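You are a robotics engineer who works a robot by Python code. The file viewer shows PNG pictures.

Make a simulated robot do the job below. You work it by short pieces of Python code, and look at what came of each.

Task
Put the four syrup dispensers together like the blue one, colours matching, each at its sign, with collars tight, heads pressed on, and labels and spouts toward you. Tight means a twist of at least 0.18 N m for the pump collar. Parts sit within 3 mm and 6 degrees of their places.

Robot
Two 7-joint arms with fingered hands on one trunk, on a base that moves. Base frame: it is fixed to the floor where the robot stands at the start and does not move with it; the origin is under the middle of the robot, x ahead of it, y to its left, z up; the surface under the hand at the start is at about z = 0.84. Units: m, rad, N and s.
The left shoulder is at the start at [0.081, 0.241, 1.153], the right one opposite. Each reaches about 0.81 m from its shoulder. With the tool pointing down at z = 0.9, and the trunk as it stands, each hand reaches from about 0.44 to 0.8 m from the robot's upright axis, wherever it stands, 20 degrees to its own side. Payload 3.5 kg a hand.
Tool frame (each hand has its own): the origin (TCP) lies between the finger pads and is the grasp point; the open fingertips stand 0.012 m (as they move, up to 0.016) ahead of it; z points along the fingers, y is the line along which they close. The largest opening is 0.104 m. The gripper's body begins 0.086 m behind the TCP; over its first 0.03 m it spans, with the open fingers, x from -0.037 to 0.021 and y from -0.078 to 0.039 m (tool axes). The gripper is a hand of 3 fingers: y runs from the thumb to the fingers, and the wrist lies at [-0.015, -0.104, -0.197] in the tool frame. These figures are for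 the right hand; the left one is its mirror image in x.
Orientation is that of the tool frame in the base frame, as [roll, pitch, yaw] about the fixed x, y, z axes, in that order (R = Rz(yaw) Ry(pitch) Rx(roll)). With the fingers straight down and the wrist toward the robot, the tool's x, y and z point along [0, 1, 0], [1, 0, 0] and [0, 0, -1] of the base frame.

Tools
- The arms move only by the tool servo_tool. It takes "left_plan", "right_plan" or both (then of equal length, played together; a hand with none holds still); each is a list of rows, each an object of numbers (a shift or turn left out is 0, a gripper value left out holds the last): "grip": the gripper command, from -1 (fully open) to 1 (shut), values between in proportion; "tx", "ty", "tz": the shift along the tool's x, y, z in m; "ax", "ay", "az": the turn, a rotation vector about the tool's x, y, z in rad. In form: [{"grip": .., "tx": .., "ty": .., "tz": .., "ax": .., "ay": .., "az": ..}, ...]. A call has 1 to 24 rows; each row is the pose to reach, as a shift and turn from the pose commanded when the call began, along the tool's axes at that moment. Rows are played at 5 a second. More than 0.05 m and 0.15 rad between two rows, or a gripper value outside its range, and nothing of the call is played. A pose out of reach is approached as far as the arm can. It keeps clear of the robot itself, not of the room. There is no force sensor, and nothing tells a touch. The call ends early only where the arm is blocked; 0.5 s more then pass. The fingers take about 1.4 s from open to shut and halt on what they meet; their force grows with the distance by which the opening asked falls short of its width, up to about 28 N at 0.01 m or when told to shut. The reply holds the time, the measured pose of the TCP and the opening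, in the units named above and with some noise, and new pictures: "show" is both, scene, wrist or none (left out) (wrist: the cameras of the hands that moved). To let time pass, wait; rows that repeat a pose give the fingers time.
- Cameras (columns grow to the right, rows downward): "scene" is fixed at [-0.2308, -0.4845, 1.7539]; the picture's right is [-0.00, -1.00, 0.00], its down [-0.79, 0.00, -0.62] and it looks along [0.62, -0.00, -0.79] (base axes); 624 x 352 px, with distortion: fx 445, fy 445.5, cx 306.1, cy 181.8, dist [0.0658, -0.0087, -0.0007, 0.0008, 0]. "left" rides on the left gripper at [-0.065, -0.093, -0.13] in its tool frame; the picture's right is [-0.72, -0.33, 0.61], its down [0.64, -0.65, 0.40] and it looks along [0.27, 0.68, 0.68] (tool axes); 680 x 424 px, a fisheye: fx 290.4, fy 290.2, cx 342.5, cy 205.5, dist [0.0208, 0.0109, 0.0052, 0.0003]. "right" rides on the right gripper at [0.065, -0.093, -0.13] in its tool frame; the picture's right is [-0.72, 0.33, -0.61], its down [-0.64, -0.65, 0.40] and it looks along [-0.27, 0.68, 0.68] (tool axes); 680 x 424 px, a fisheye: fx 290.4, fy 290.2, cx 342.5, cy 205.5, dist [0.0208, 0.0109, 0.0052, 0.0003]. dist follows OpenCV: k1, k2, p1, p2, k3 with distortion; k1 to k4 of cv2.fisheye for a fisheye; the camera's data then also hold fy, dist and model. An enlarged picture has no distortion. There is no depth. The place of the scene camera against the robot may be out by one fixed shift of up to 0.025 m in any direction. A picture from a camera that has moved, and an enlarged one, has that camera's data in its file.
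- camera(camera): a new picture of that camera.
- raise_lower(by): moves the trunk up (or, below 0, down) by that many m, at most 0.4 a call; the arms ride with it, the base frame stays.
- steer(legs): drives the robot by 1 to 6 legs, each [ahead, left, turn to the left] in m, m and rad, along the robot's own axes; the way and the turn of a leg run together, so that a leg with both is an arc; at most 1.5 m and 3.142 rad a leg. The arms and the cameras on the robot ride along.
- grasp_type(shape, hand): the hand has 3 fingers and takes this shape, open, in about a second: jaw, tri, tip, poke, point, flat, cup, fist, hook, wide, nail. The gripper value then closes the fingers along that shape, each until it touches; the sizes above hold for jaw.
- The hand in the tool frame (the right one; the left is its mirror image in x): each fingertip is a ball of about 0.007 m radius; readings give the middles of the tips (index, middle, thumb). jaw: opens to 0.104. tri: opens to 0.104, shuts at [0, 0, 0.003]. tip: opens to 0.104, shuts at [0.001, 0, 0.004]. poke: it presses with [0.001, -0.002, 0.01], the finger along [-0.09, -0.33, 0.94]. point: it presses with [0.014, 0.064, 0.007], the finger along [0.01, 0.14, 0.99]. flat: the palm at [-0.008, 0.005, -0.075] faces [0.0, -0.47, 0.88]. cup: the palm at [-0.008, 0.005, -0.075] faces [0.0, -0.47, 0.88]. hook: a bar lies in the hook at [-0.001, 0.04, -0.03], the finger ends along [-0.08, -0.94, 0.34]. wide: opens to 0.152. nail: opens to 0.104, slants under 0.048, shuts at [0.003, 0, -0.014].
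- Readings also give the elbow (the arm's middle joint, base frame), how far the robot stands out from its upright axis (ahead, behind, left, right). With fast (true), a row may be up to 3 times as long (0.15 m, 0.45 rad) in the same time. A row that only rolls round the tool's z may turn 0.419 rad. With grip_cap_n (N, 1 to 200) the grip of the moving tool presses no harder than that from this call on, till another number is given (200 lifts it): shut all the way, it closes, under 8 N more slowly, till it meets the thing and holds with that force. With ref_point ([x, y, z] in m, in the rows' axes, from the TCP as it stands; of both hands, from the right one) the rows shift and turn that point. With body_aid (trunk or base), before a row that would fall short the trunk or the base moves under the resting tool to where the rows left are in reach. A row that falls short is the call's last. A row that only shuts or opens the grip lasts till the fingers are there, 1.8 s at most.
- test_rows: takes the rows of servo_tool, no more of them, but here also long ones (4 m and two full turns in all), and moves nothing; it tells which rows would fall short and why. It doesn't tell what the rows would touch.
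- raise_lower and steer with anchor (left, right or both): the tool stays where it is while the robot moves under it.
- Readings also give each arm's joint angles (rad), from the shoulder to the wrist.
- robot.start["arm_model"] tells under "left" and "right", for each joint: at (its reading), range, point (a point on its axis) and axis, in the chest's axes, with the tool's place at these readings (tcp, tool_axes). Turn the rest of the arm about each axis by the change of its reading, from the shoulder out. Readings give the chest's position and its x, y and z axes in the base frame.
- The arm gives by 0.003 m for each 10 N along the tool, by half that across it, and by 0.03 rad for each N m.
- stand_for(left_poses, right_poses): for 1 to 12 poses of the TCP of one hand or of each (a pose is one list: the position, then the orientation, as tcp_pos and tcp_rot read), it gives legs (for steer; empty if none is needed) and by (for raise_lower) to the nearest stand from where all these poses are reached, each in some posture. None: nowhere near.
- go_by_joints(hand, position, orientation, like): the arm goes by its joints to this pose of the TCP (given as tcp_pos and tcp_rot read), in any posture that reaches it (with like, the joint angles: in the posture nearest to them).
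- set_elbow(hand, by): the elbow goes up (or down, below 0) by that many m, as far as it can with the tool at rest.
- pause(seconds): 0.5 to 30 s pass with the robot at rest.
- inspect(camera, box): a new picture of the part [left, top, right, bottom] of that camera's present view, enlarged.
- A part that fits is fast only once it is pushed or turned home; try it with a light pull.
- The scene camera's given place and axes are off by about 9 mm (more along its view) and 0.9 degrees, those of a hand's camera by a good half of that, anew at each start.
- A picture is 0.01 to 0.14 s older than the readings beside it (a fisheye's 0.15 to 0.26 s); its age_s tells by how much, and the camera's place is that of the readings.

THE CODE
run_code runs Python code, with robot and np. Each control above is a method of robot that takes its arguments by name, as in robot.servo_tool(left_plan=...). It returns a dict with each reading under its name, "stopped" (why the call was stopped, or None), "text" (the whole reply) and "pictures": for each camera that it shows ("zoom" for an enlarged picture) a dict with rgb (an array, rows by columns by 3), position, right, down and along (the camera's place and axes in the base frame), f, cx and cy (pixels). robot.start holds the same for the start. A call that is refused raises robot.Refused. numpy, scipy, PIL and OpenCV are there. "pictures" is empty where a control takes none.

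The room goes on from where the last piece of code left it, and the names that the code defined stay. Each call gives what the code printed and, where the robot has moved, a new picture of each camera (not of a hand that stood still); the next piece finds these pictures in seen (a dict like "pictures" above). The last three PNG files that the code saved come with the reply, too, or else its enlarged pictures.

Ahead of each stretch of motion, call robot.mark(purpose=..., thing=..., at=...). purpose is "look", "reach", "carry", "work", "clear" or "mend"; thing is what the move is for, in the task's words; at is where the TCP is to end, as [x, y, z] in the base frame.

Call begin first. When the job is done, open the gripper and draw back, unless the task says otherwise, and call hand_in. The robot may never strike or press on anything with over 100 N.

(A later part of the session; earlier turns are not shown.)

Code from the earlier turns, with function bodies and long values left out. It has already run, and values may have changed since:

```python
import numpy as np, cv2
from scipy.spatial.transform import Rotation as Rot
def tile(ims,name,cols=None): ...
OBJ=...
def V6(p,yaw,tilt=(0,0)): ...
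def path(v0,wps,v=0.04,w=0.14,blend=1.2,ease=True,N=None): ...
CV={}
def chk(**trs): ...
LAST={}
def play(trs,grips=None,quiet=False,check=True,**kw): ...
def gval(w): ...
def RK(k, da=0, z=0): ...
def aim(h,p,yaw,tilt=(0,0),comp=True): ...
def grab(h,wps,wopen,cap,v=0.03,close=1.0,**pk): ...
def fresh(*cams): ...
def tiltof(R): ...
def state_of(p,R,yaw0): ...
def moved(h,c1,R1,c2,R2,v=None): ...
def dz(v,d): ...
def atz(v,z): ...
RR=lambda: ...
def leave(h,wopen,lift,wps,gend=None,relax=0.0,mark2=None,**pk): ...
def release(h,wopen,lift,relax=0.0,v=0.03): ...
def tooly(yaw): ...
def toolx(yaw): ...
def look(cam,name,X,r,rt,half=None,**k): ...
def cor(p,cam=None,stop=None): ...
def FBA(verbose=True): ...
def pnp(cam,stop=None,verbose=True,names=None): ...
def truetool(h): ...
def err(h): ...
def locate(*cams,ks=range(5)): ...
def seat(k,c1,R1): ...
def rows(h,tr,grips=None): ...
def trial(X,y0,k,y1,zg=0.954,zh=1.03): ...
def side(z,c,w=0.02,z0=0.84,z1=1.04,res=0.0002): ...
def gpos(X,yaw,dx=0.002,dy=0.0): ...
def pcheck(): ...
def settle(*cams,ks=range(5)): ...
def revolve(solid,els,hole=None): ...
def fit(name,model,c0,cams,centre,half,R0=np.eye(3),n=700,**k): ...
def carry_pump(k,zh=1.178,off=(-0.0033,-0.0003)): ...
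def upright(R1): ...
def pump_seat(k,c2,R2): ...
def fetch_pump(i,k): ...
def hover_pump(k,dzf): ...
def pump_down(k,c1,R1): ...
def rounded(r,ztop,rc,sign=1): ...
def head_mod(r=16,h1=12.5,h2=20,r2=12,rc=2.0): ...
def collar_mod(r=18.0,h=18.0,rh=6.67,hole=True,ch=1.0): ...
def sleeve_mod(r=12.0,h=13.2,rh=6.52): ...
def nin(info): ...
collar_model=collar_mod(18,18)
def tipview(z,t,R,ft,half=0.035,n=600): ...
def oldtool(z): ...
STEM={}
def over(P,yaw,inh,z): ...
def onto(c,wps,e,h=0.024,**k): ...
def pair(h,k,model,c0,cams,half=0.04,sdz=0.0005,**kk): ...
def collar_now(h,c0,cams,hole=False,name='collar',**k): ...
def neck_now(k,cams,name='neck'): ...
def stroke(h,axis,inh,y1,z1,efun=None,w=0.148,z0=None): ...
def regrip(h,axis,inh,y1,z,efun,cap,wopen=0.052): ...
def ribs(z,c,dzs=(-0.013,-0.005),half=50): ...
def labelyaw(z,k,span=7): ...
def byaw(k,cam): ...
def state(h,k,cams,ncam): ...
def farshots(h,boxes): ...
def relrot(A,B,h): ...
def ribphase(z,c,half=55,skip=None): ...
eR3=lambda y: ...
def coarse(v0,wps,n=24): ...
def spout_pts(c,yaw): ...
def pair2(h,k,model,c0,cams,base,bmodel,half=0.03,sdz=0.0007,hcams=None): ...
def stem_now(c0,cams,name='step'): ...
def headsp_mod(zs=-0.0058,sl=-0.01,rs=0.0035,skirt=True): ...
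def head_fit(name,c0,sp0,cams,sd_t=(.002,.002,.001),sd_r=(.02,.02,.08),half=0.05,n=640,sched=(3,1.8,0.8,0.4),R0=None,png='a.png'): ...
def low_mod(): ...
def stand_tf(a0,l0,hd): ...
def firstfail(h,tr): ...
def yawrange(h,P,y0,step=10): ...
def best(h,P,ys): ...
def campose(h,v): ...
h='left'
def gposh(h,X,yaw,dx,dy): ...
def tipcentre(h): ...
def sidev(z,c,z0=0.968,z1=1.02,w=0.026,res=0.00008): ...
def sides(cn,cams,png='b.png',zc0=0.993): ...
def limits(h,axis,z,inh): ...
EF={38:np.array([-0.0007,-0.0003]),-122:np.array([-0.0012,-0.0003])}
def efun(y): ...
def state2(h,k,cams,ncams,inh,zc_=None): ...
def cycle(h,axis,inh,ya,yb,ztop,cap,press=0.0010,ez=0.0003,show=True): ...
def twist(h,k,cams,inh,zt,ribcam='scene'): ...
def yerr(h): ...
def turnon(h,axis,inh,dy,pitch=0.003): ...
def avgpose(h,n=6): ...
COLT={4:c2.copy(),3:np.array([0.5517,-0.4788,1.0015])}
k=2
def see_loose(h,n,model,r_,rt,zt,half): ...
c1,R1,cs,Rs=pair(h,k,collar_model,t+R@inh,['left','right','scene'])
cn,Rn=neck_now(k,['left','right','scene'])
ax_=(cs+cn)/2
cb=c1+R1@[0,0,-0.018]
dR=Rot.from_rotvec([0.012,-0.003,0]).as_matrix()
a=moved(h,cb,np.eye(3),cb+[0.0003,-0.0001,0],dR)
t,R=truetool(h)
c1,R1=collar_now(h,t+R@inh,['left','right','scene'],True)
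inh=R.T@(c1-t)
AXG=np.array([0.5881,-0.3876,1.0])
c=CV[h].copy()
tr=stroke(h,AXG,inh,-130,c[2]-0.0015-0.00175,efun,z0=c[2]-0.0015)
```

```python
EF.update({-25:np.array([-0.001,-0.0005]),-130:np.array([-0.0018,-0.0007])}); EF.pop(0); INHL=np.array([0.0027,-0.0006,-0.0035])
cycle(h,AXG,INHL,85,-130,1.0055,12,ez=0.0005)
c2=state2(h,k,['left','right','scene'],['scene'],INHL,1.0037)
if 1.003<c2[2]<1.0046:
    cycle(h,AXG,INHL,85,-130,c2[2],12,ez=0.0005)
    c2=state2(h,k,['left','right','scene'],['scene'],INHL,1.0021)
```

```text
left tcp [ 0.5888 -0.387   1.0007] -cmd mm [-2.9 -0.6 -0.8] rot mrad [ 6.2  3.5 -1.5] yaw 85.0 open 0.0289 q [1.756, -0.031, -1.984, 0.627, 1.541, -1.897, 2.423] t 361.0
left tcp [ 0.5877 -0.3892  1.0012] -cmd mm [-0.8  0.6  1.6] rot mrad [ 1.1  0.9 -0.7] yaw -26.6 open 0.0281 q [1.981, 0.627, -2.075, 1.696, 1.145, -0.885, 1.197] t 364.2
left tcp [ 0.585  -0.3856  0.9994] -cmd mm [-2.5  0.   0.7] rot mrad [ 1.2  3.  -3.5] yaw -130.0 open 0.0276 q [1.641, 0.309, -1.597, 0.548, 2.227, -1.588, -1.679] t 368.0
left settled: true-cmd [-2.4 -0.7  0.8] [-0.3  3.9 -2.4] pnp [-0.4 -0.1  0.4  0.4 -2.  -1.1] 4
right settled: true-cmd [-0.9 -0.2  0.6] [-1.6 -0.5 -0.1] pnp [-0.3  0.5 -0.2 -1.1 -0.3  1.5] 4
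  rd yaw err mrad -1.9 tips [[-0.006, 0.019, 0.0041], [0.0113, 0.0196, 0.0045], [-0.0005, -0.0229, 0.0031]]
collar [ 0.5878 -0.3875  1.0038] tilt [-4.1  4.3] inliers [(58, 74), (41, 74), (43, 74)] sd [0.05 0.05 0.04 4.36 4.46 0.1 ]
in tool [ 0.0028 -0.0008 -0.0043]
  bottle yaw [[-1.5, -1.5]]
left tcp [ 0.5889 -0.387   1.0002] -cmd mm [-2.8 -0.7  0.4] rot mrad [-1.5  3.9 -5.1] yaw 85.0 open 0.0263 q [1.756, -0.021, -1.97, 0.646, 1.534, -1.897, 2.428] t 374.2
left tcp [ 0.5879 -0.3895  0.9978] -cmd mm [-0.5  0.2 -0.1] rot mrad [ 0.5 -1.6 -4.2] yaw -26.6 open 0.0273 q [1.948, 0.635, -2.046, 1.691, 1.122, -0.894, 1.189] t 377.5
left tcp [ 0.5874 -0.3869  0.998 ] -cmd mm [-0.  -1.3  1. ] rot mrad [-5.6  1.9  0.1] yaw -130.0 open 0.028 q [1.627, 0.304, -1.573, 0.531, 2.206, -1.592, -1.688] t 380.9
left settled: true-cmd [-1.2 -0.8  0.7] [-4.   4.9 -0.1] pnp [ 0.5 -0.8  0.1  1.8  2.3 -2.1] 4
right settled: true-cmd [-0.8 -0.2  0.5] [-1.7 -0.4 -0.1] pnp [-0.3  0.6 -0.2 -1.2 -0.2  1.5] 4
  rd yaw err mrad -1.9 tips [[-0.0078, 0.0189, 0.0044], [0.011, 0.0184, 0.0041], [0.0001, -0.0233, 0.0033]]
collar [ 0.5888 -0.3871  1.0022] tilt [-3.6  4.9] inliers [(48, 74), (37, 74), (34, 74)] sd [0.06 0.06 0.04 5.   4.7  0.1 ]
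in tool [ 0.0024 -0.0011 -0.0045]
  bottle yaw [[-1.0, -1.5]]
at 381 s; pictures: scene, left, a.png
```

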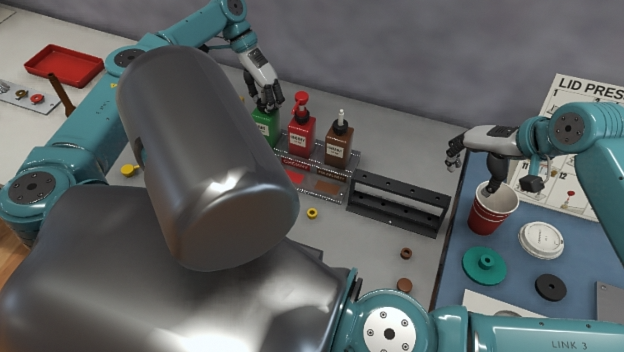

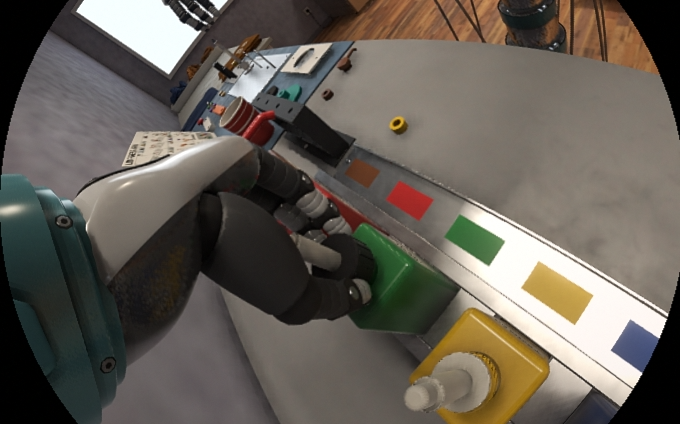

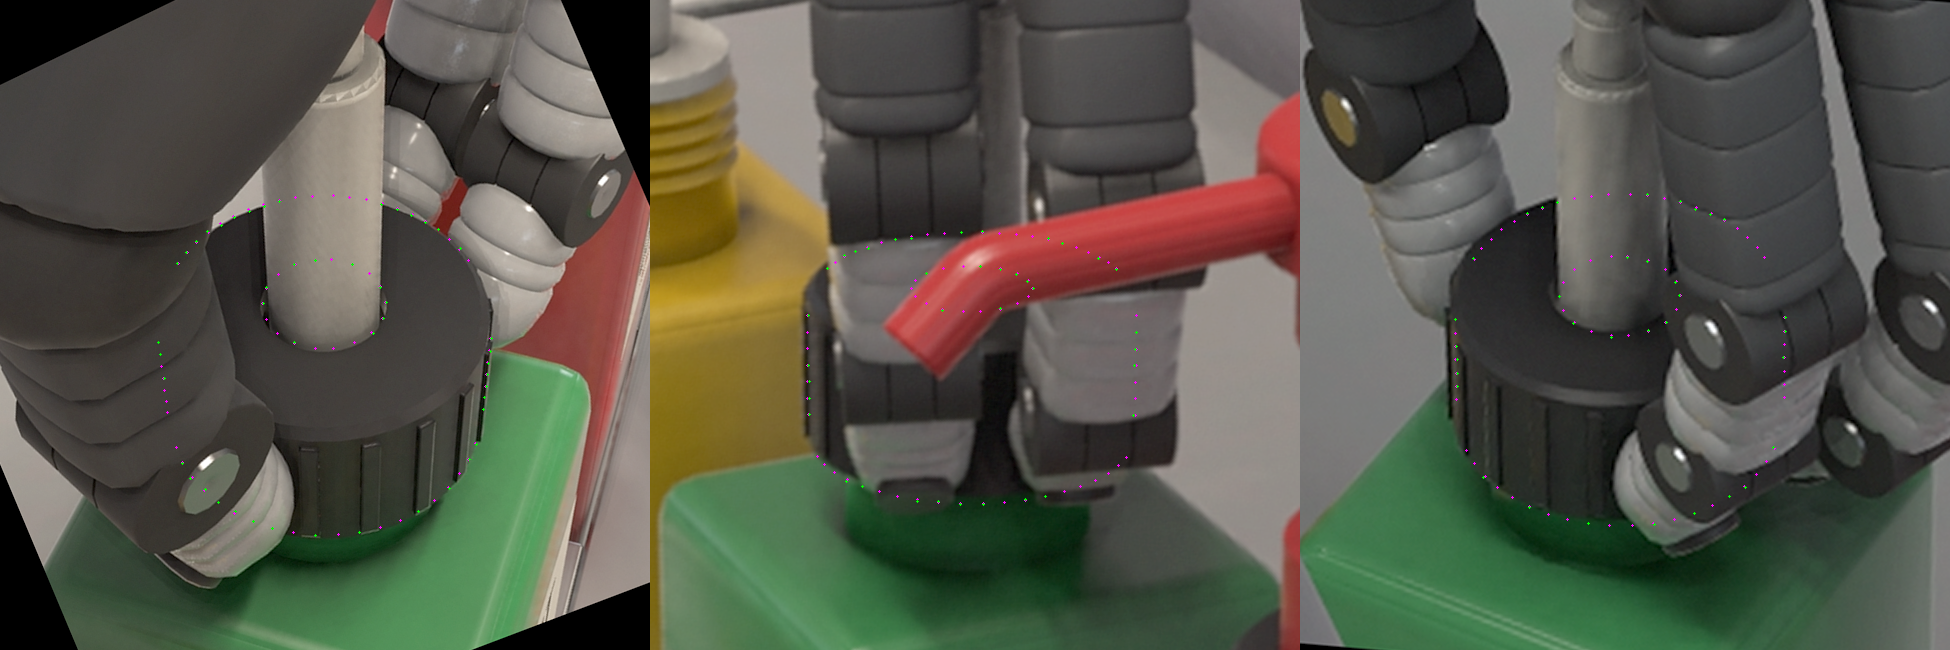

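```python
EF[85]=np.array([-0.002,-0.0007]); EF[-25]=np.array([-0.0008,0.0])
cycle(h,AXG,INHL,70,-22,1.0022,20,ez=0.0005); print(yerr(h),LAST[h+'_fingertips'])
for dy in (18,12,10,10,10,10):
    a=turnon(h,AXG,INHL,dy)
    if np.mean(a)>7.5: break
c2=twist(h,k,['left','right','scene'],INHL,1.0014)
```

```text
left tcp [ 0.591  -0.3876  0.999 ] -cmd mm [-1.7 -0.2  0.8] rot mrad [-0.5  0.  -0.6] yaw 70.0 open 0.0254 q [1.803, 0.091, -1.962, 0.93, 1.45, -1.813, 2.36] t 387.0
left tcp [ 0.5871 -0.3906  0.9983] -cmd mm [-1.4 -0.3  1.8] rot mrad [ 4.  -3.1 -2.5] yaw -22.0 open 0.025 q [1.962, 0.613, -2.053, 1.703, 1.103, -0.953, 1.297] t 389.8
(np.float64(-2.8250766649391412), np.float64(-2.543233883389623)) [[-0.0066, 0.0154, 0.0033], [0.0122, 0.0169, 0.0038], [-0.0015, -0.0242, 0.0033]]
yaw -40.0 err rd 1.3 cam 1.4 [[-0.0066, 0.0154, 0.0033], [0.0122, 0.0169, 0.0038], [-0.0018, -0.0242, 0.0027]] 0.0244 391.0
yaw -52.0 err rd 6.8 cam 5.6 [[-0.0049, 0.0159, 0.0045], [0.0122, 0.0169, 0.0038], [-0.0029, -0.0239, 0.0028]] 0.0243 391.7
yaw -62.0 err rd 14.3 cam 12.4 [[-0.0049, 0.0159, 0.0045], [0.0123, 0.0165, 0.0036], [-0.0047, -0.0232, 0.0025]] 0.0243 392.5
left settled: true-cmd [-2.  -0.9  1.6] [-6.9 -1.3 14.9] pnp [-0.2 -0.6 -0.5  0.1 -0.4 -1.2] 3
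right settled: true-cmd [-0.7 -0.5  0.5] [-1.5 -0.4 -0.1] pnp [-0.3  0.5 -0.2 -1.1 -0.1  1.5] 4
collar [ 0.5869 -0.3862  1.0016] tilt [-5.1  2.6] inliers [(42, 74), (44, 74), (34, 74)] sd [0.07 0.05 0.05 4.41 4.86 0.1 ]
in tool [ 0.0038 -0.0025 -0.004 ]
  yaw -62.0: yaw err mrad cam 14.9 rd 16.3 tips [[-0.0049, 0.0159, 0.0045], [0.0123, 0.0165, 0.0036], [-0.0042, -0.0236, 0.0041]] ribs [3.87, 6.92, 2.59]
at 393 s; pictures: scene, left, a.png
```

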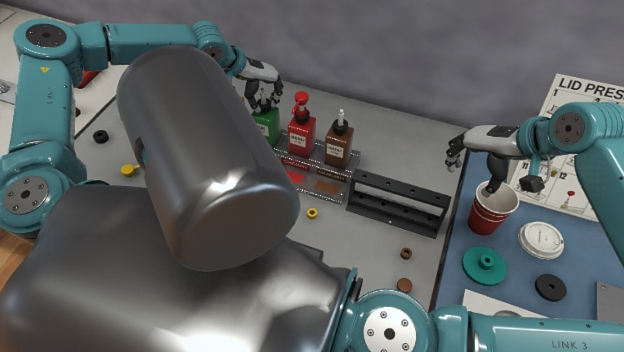

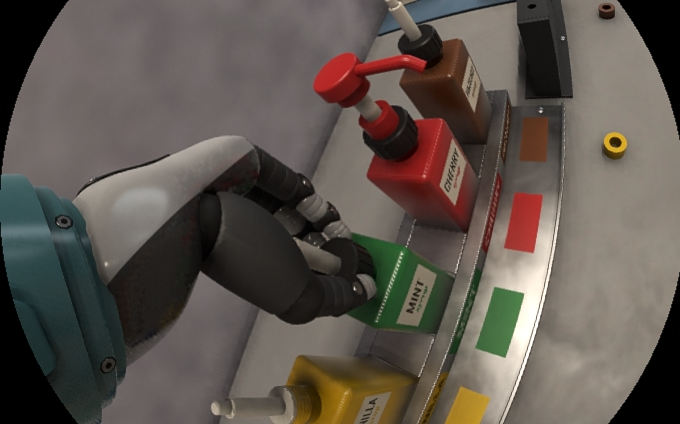

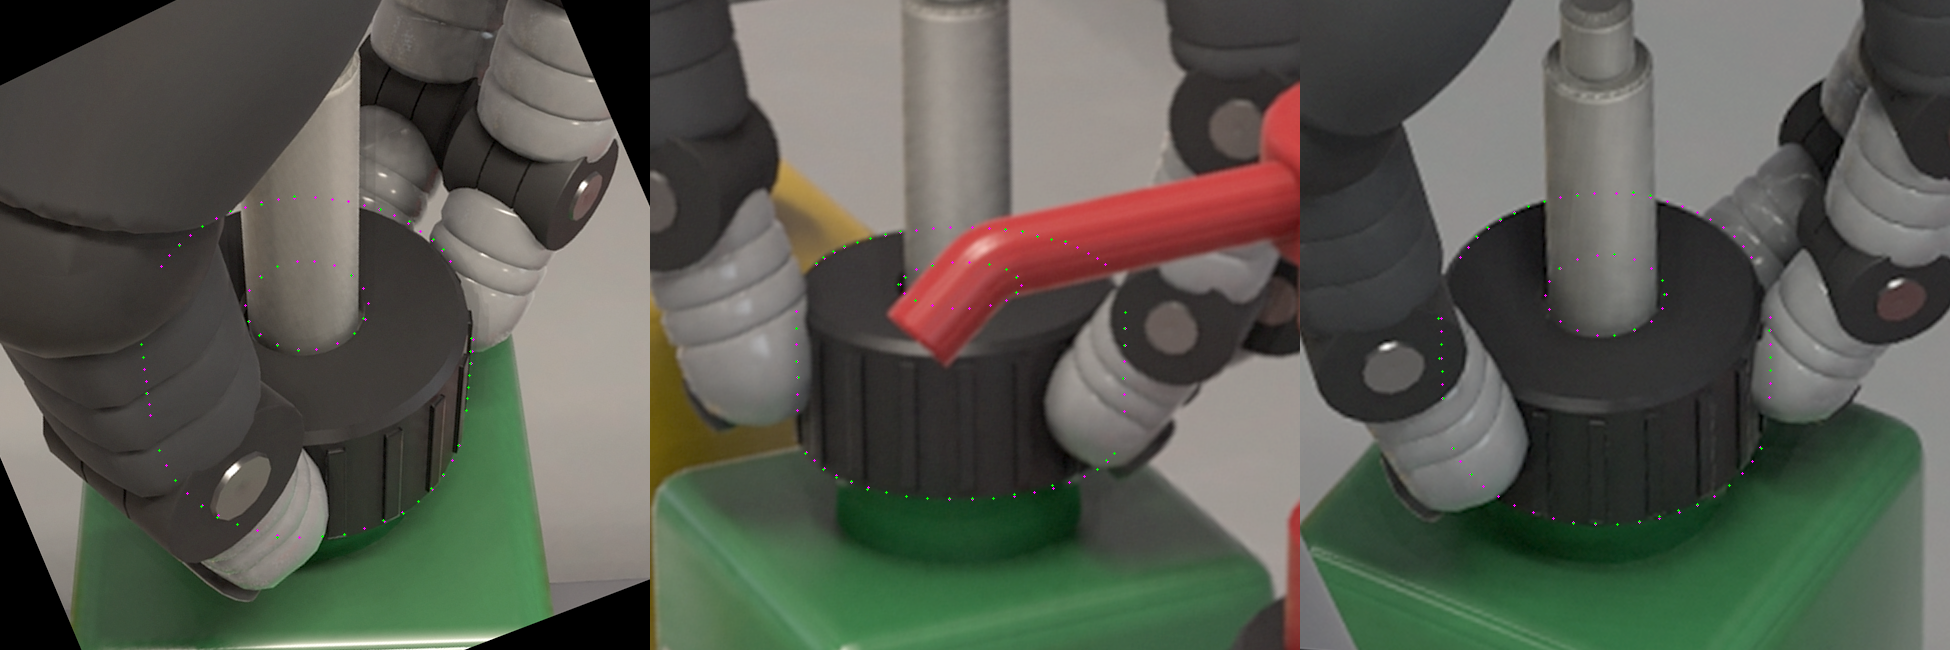

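```python
def springback(h,k,thing,BOX,cams):
    A_=farshots(h,BOX); q0=np.array(LAST[h+'_joint angles']); rd0=yerr(h)
    robot.mark(purpose='clear',thing=thing,at=[float(CV[h][0]),float(CV[h][1]),1.08])
    play({h:np.array([CV[h]])},{h:gval(0.056)})
    settle(*cams); B_=farshots(h,BOX); print('before',rd0,'after',yerr(h),relrot(A_,B_,h),np.array(LAST[h+'_joint angles'])-q0)
    c2,R2=collar_now(h,[*RK(k)[:2],1.0015],cams,True); cn,Rn=neck_now(k,cams); return c2
COLT[2]=springback(h,k,'green pump collar',[[500,0,590,110],[570,0,660,170],[380,0,470,50]],['left','right','scene'])
c=CV[h].copy(); X=OBJ['col1']; yk=88; k=1; m=STEM[k][0]
hov=V6([*gposh(h,X,yk,0.0024,0.0008)[:2],0.880],yk); hov[:2]-=[-0.002,0.001]
wps=[atz(c,1.085),V6([0.555,-0.22,1.10],-10),V6([0.57,-0.04,1.03],50),atz(hov,0.925),hov]
e=over(m,90,INHL,1.0485)
w2=[atz(hov,0.853),atz(hov,0.92),V6([0.575,-0.08,1.08],89),V6([0.585,-0.22,1.11],90),atz(e,1.09),atz(e,0.995),V6([m[0],m[1],0.995],-118)]
print(chk(left=coarse(c,wps+w2)),len(coarse(c,wps+w2)))
tr=path(c,wps,v=0.046,w=0.148,blend=1.0); print(len(tr),chk(left=tr)); print(np.round(np.c_[tr[:,:3],np.degrees(tr[:,3])],3))
```

```text
left tcp [ 0.5853 -0.3894  0.9968] -cmd mm [-1.6 -0.   0.7] rot mrad [-2.3 -0.9  1.2] yaw -62.0 open 0.0565 q [1.868, 0.719, -1.958, 1.545, 1.662, -0.668, 0.098] t 394.6
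left settled: true-cmd [-2.3 -0.6  0.3] [-2.9  0.6  1. ] pnp [ 0.7 -0.3  0.1  0.4  1.5 -0.9] 3
right settled: true-cmd [-0.6 -0.2  0.6] [-1.7 -0.3 -0. ] pnp [-0.3  0.5 -0.2 -1.1 -0.2  1.6] 4
before (np.float64(16.31010577261027), np.float64(13.887977543212164)) after (np.float64(1.307809441587704), np.float64(1.2653661216242178)) (array([  4.71,   2.42, -12.93]), 125, 0.48) [-0.006 -0.002  0.005 -0.007  0.014 -0.005 -0.028]
collar [ 0.5876 -0.3879  1.0012] tilt [-1.6  7.4] inliers [(63, 74), (48, 74), (57, 74)] sd [0.06 0.04 0.04 3.33 4.07 0.1 ]
in tool [ 0.0037 -0.0004 -0.0048]
neck [ 0.5865 -0.3878  0.9952] tilt [-1.4 -1.4] inliers [(75, 100), (58, 86), (47, 86)] sd [0.07 0.05 0.05 1.09 1.48 1.98]
  bottle yaw-rack -1.8 off pocket (a,l) [-0.7 -0.3]
(True, 'every row is in reach') 21
22 (True, 'every row is in reach')
[[  0.587  -0.389   1.016 -62.   ]
 [  0.587  -0.388   1.055 -61.691]
 [  0.583  -0.368   1.086 -55.404]
 [  0.578  -0.341   1.089 -47.107]
 [  0.573  -0.314   1.092 -38.81 ]
 [  0.568  -0.287   1.094 -30.513]
 [  0.562  -0.26    1.096 -22.216]
 [  0.558  -0.233   1.098 -13.919]
 [  0.557  -0.207   1.094  -5.622]
 [  0.558  -0.182   1.085   2.676]
 [  0.56   -0.157   1.076  10.973]
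 [  0.562  -0.132   1.066  19.27 ]
 [  0.564  -0.107   1.056  27.567]
 [  0.566  -0.082   1.046  35.864]
 [  0.569  -0.058   1.036  44.161]
 [  0.574  -0.033   1.021  52.458]
 [  0.583  -0.009   1.     60.755]
 [  0.593   0.014   0.977  69.052]
 [  0.603   0.038   0.954  77.349]
 [  0.613   0.06    0.924  85.268]
 [  0.616   0.068   0.894  87.973]
 [  0.616   0.068   0.88   88.   ]]
at 395 s; pictures: scene, left, a.png, b.png
```

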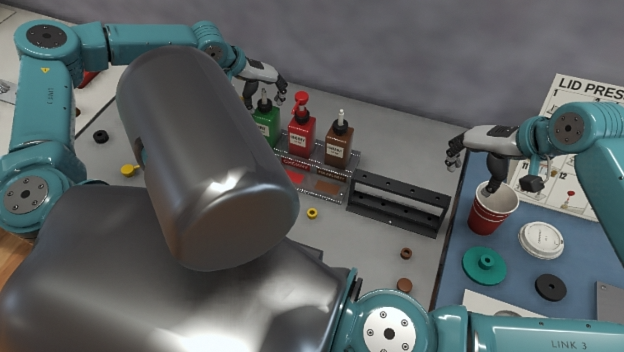

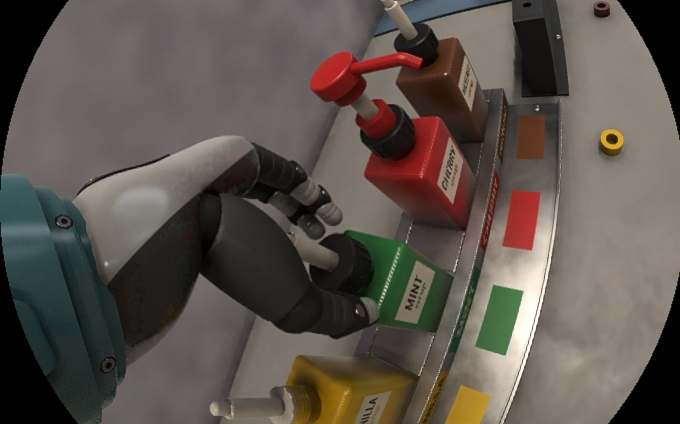

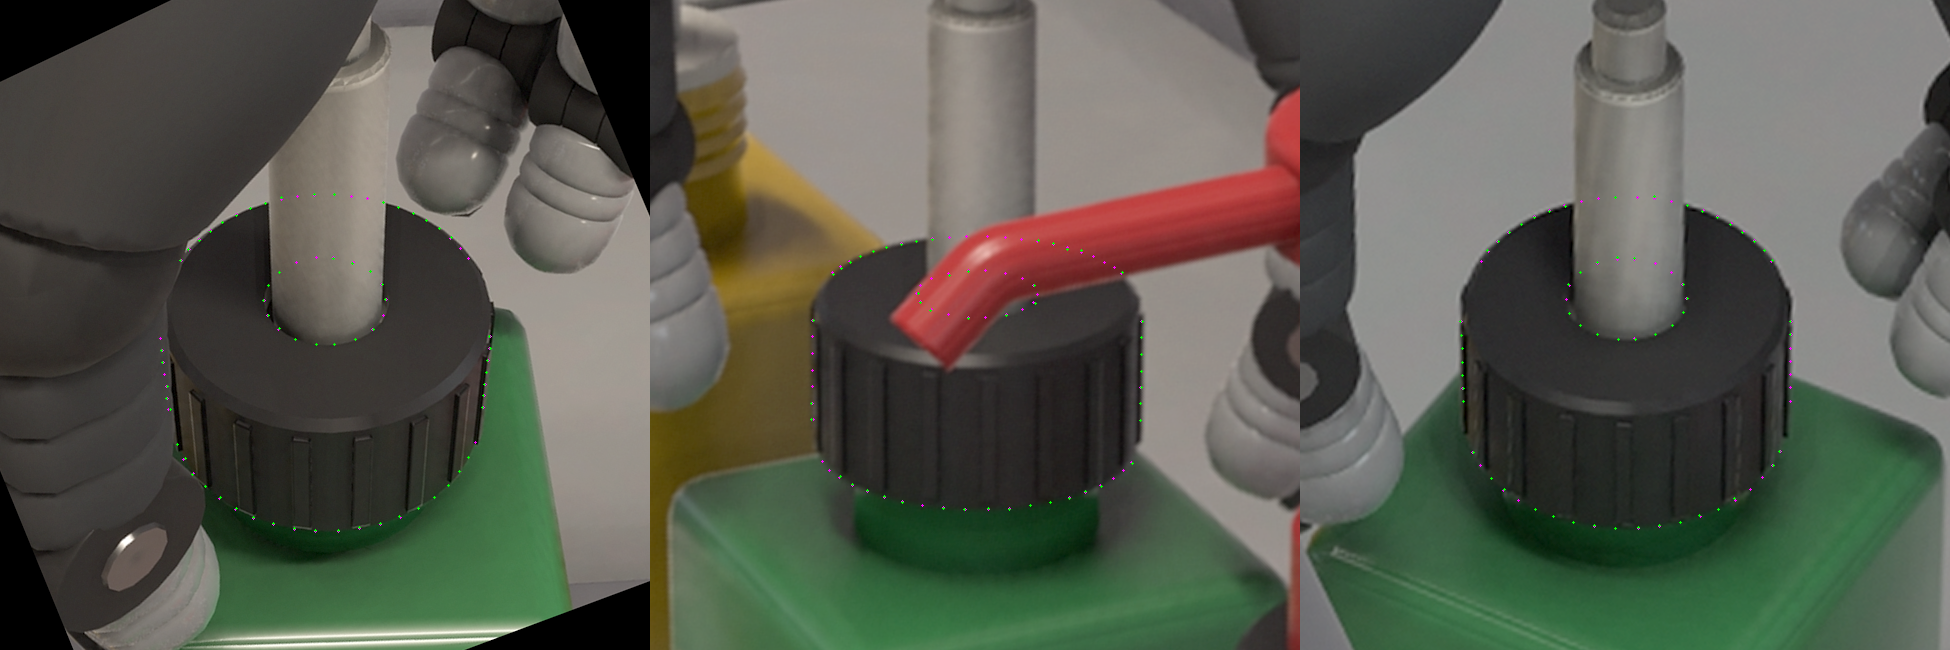

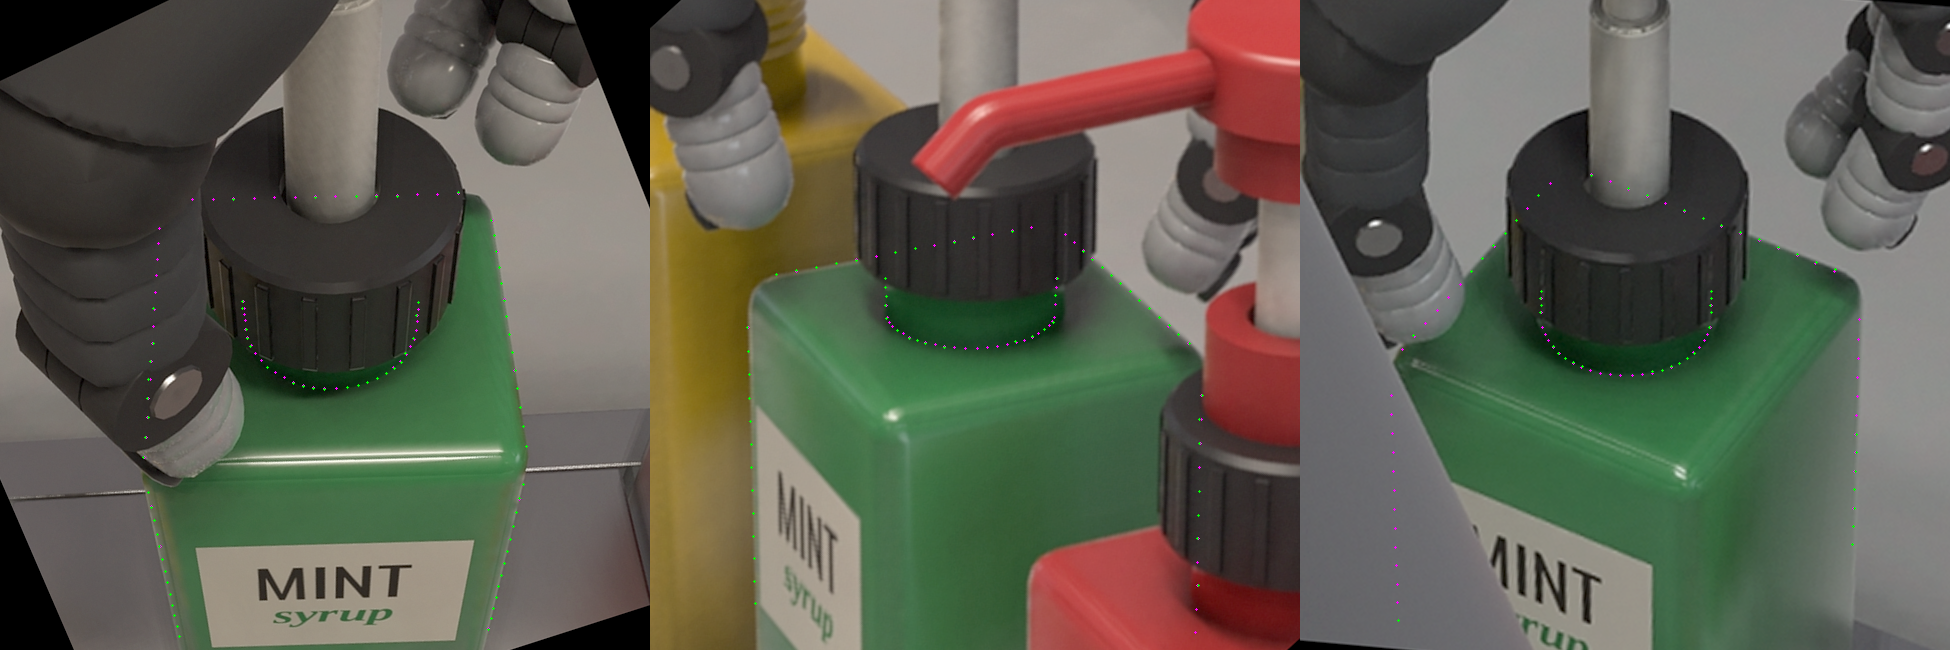

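```python
wps=[atz(c,1.088),V6([0.55,-0.20,1.108],-5),V6([0.57,-0.04,1.04],50),atz(hov,0.925),hov]
tr=path(c,wps,v=0.046,w=0.148,blend=1.0)
robot.mark(purpose='reach',thing='pump collar for the yellow dispenser',at=[float(X[0]),float(X[1]),0.8555])
play({h:tr},{h:gval(0.058)})
c1=see_loose(h,'col1',collar_model,0.00667,'col_in',0.858,0.034)
assert np.linalg.norm(c1-OBJ['col1'])<0.003
g=aim(h,[*gposh(h,c1,yk,0.0022,0.0003)[:2],0.8548],yk); g[4:]=0
grab(h,[g],0.054,15); print(tipcentre(h),LAST[h+'_fingertips'])
fresh('left'); t,R=truetool(h); ims=[]
f=look(h,'held',[*c1[:2],0.858],0.00667,'col_in',add=False,tol=0.004,rtol=0.04)
c1,R1,ov=fit('held',collar_model,f['c'],['left'],-0.008,0.034,n=600,sd_t=(.001,.001,.0008),sd_r=(.02,.02,1e-4),sched=(1.2,0.8,0.4)); tile(ov,'c.png')
inh=R.T@(c1-t); print(inh)
```

```text
left tcp [0.6138 0.0703 0.8812] -cmd mm [-2.6  2.1  1.2] rot mrad [-1.1  0.5 -5.1] yaw 88.0 open 0.057 q [1.681, 1.098, -2.112, 1.23, 1.173, -1.388, 2.189] t 399.9
left settled: true-cmd [-2.6  1.9  1.5] [-0.8 -0.5 -6.4] pnp [0. 0. 0. 0. 0. 0.] 0
col1 left 196 [0.6123 0.0694 0.858 ] r 6.75 q 0.96
col1 [0.6121 0.0694 0.8579] tilt [-0.  0.] inliers [(64, 74)] sd [0.09 0.11 0.17 0.1  0.1  0.1 ]
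in tool [ 0.0017 -0.0007  0.0236] vs map [ 0.1306  0.9826 -0.1176]
left tcp [0.6143 0.068  0.854 ] -cmd mm [-2.6  0.3  0.6] rot mrad [-1.1 -2.2 -3.4] yaw 88.4 open 0.0289 q [1.6, 1.052, -2.103, 1.168, 1.185, -1.33, 2.213] t 402.9
(array([ 0.0027, -0.0002]), np.float64(0.02305179602946014)) [[-0.0052, 0.0215, 0.0046], [0.0111, 0.0213, 0.0037], [-0.0011, -0.0229, 0.003]]
held left 197 [0.6119 0.0668 0.858 ] r 6.76 q 0.90
held [0.612  0.0667 0.8581] tilt [ 0.8 -8.9] inliers [(60, 74)] sd [0.14 0.2  0.27 6.67 6.01 0.1 ]
[ 0.0022 -0.0014 -0.0041]
at 403 s; pictures: scene, left, a.png, c.png
```

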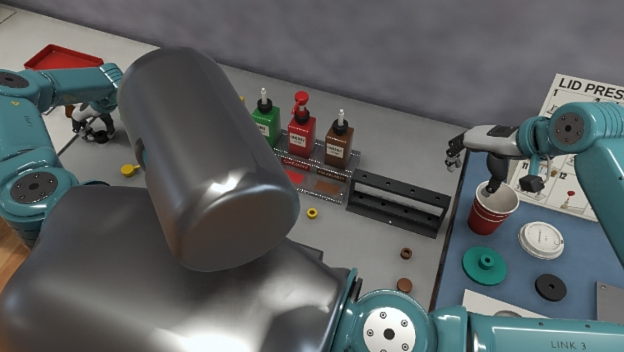

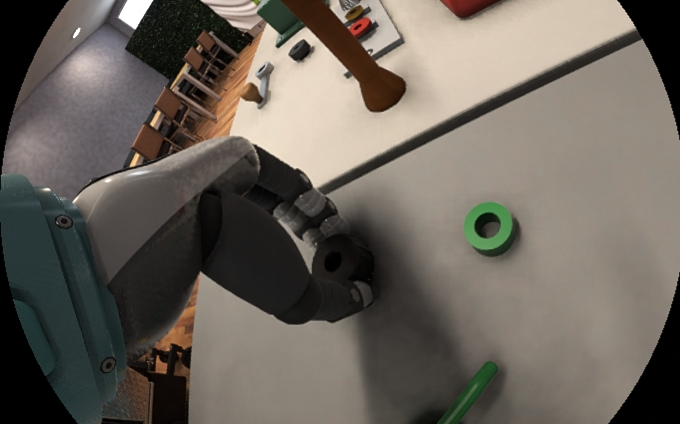

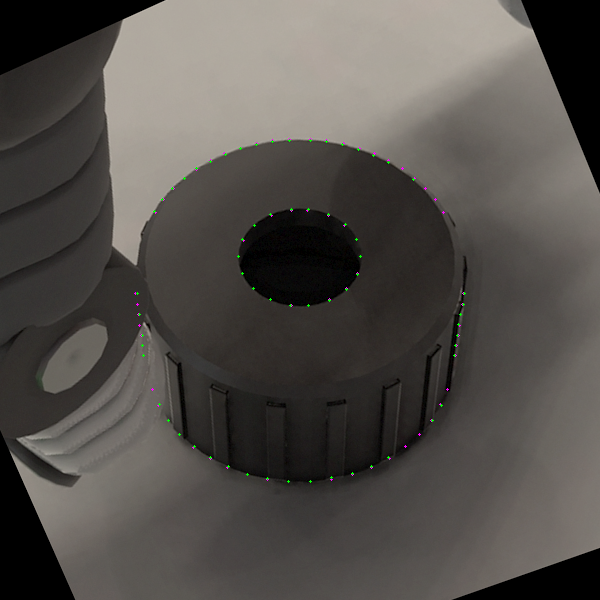

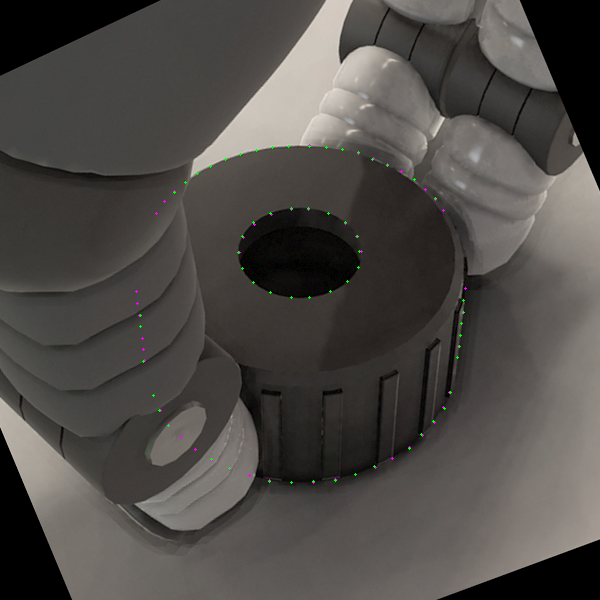

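```python
inh=np.array([0.0024,-0.0008,-0.0037])
c=CV[h].copy(); e=over(m,90,inh,1.0470); e[:2]-=[-0.0012,-0.001]
wps=[dz(c,0.06),V6([0.585,-0.06,1.10],89),V6([0.60,-0.22,1.112],90)]
tr=onto(c,wps,e,h=0.04,v=0.046,blend=1.2); print(len(tr),chk(left=tr)); print(np.round(np.c_[tr[:,:3],np.degrees(tr[:,3])],3)[4:])
robot.mark(purpose='carry',thing='pump collar onto the yellow bottle',at=[float(e[0]),float(e[1]),1.005])
play({h:tr})
settle('left','right','scene'); t,R=truetool(h)
c1,R1,cs,Rs=pair(h,k,collar_model,t+R@inh,['left','right'])
print('in tool',R.T@(c1-t),tipcentre(h))
cn,Rn=neck_now(k,['left','right'])
```

```text
16 (True, 'every row is in reach')
[[ 0.597 -0.011  1.029 88.758]
 [ 0.591 -0.038  1.066 88.89 ]
 [ 0.588 -0.074  1.094 89.092]
 [ 0.59  -0.118  1.104 89.363]
 [ 0.595 -0.164  1.108 89.648]
 [ 0.601 -0.209  1.108 89.88 ]
 [ 0.612 -0.253  1.1   89.991]
 [ 0.622 -0.282  1.091 90.   ]
 [ 0.627 -0.295  1.087 90.   ]
 [ 0.627 -0.295  1.072 90.   ]
 [ 0.627 -0.295  1.057 90.   ]
 [ 0.627 -0.295  1.047 90.   ]]
left tcp [ 0.6229 -0.2954  1.0472] -cmd mm [-3.8 -0.6  0.2] rot mrad [ 0.5  1.  -5.7] yaw 90.0 open 0.026 q [1.92, 0.211, -2.108, 0.824, 1.653, -1.885, 2.403] t 406.5
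left settled: true-cmd [-4.  -0.9  0.2] [ 0.4  0.9 -6. ] pnp [0. 0. 0. 0. 0. 0.] 0
right settled: true-cmd [-0.6 -0.2  0.5] [-1.7 -0.3 -0.1] pnp [-0.3  0.5 -0.2 -1.1 -0.2  1.5] 4
held [ 0.6206 -0.2951  1.0514] tilt [26.6 22.9] inliers [(45, 74), (43, 74)] sd [0.08 0.09 0.05 5.02 4.77 0.1 ]
stem [ 0.6226 -0.2969  0.9979] tilt [-0.3  0.7] inliers [(35, 52), (32, 52)] sd [0.04 0.06 0.06 3.18 2.86 0.1 ]
held-stem mm [-2.   1.9 53.5] stem moved [-0.5 -0.4  0.1]
in tool [ 0.0021  0.0006 -0.0042] (array([ 0.0069, -0.0007]), np.float64(0.022154802244893745))
neck [ 0.6238 -0.2964  0.995 ] tilt [1.1 2.1] inliers [(53, 86), (46, 86)] sd [0.09 0.09 0.06 1.74 1.69 3.35]
  bottle yaw-rack 2.6 off pocket (a,l) [1.  0.4]
at 407 s; pictures: scene, left, a.png, b.png
```

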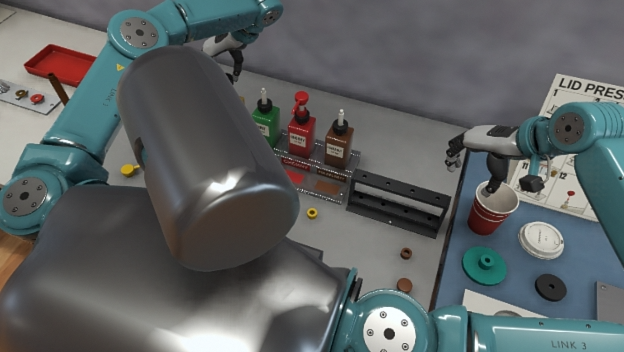

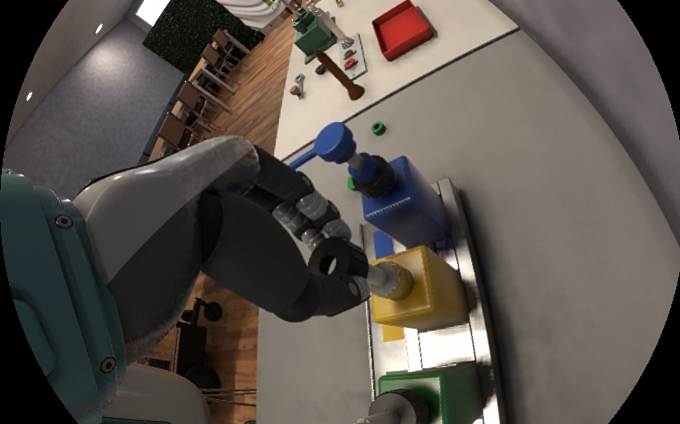

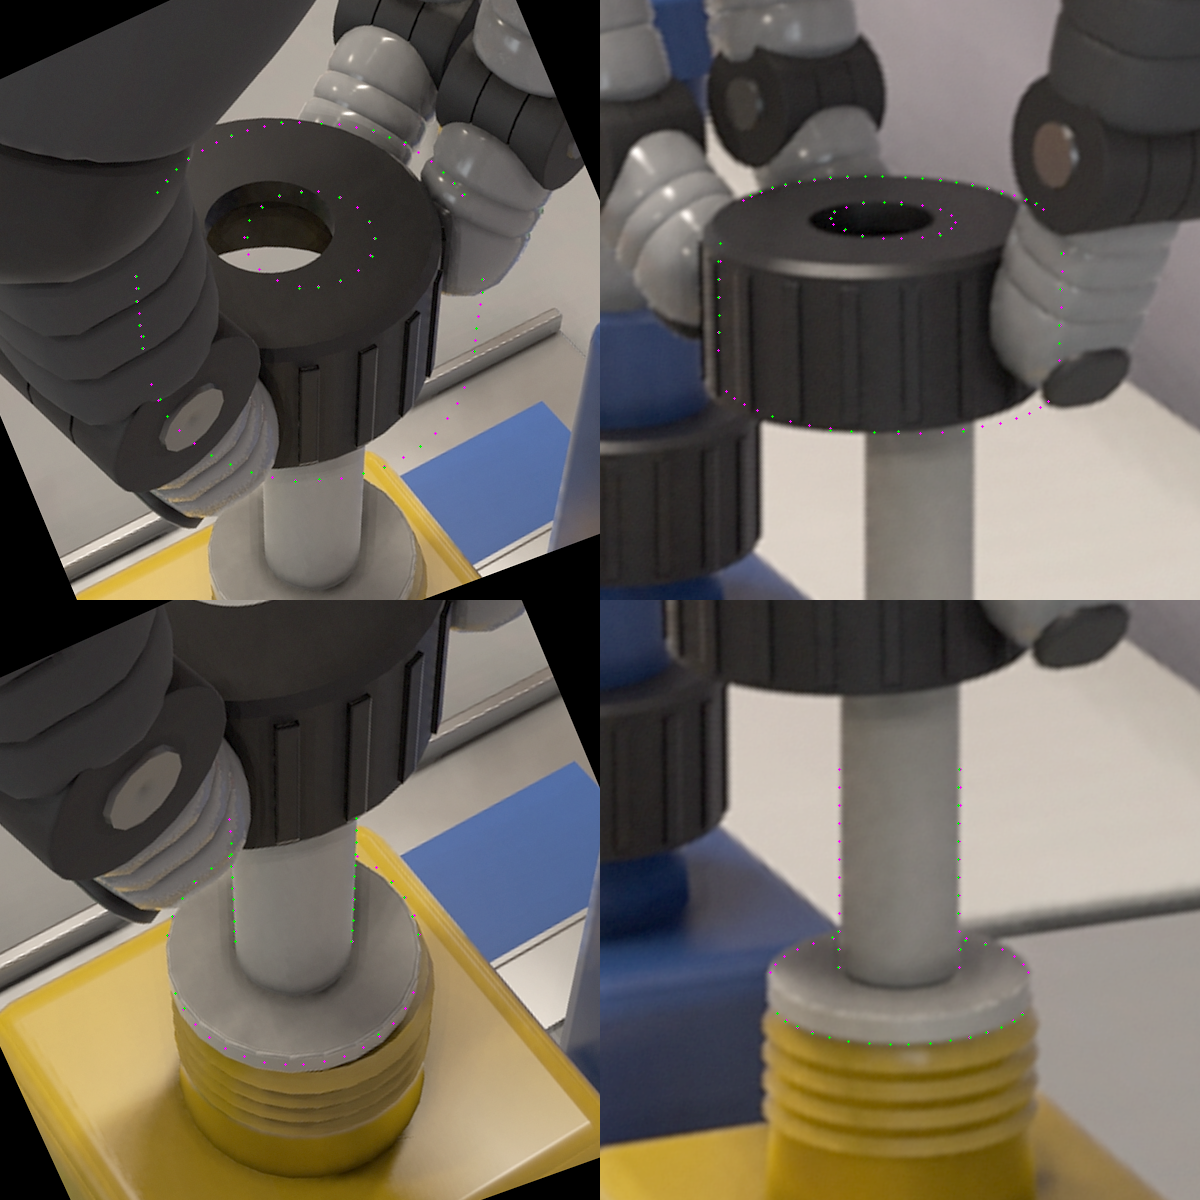

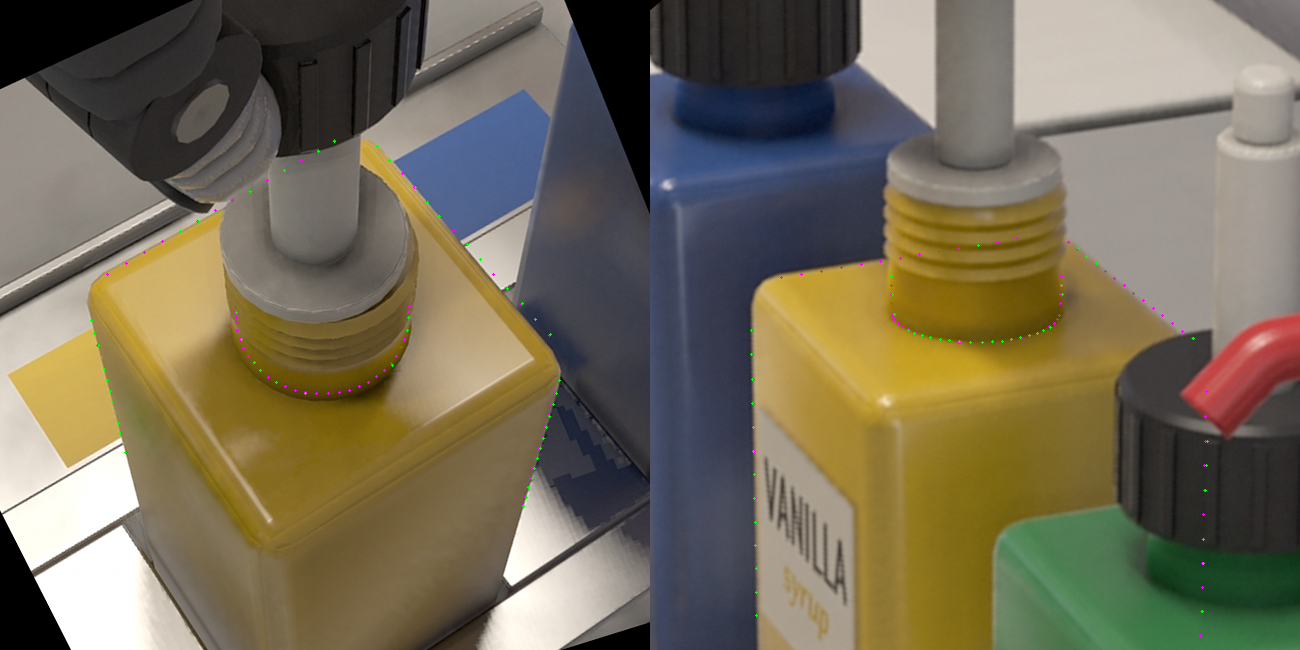

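```python
print(LAST[h+'_fingertips'])
tc,_=tipcentre(h); t,R=truetool(h)
c1,R1,cs,Rs=pair(h,k,collar_model,t+R@[tc[0],tc[1],-0.0042],['left','right'])
inh=R.T@(c1-t); print('in tool',inh)
sides(cs,('left','right'),zc0=0.997)
```

```text
[[-0.0055, 0.0177, 0.004], [0.012, 0.0209, 0.0041], [0.0006, -0.0219, 0.003]]
held [ 0.6168 -0.297   1.0527] tilt [0.9 8.4] inliers [(56, 74), (46, 74)] sd [0.05 0.07 0.04 4.75 4.04 0.1 ]
stem [ 0.6226 -0.2969  0.9979] tilt [0.2 1. ] inliers [(38, 52), (34, 52)] sd [0.04 0.06 0.05 3.08 2.76 0.1 ]
held-stem mm [-5.8 -0.1 54.7] stem moved [-0.5 -0.4  0. ]
in tool [ 0.0059 -0.0013 -0.0055]
left az 126; right az 46;
at 407 s; pictures: a.png, b.png
```

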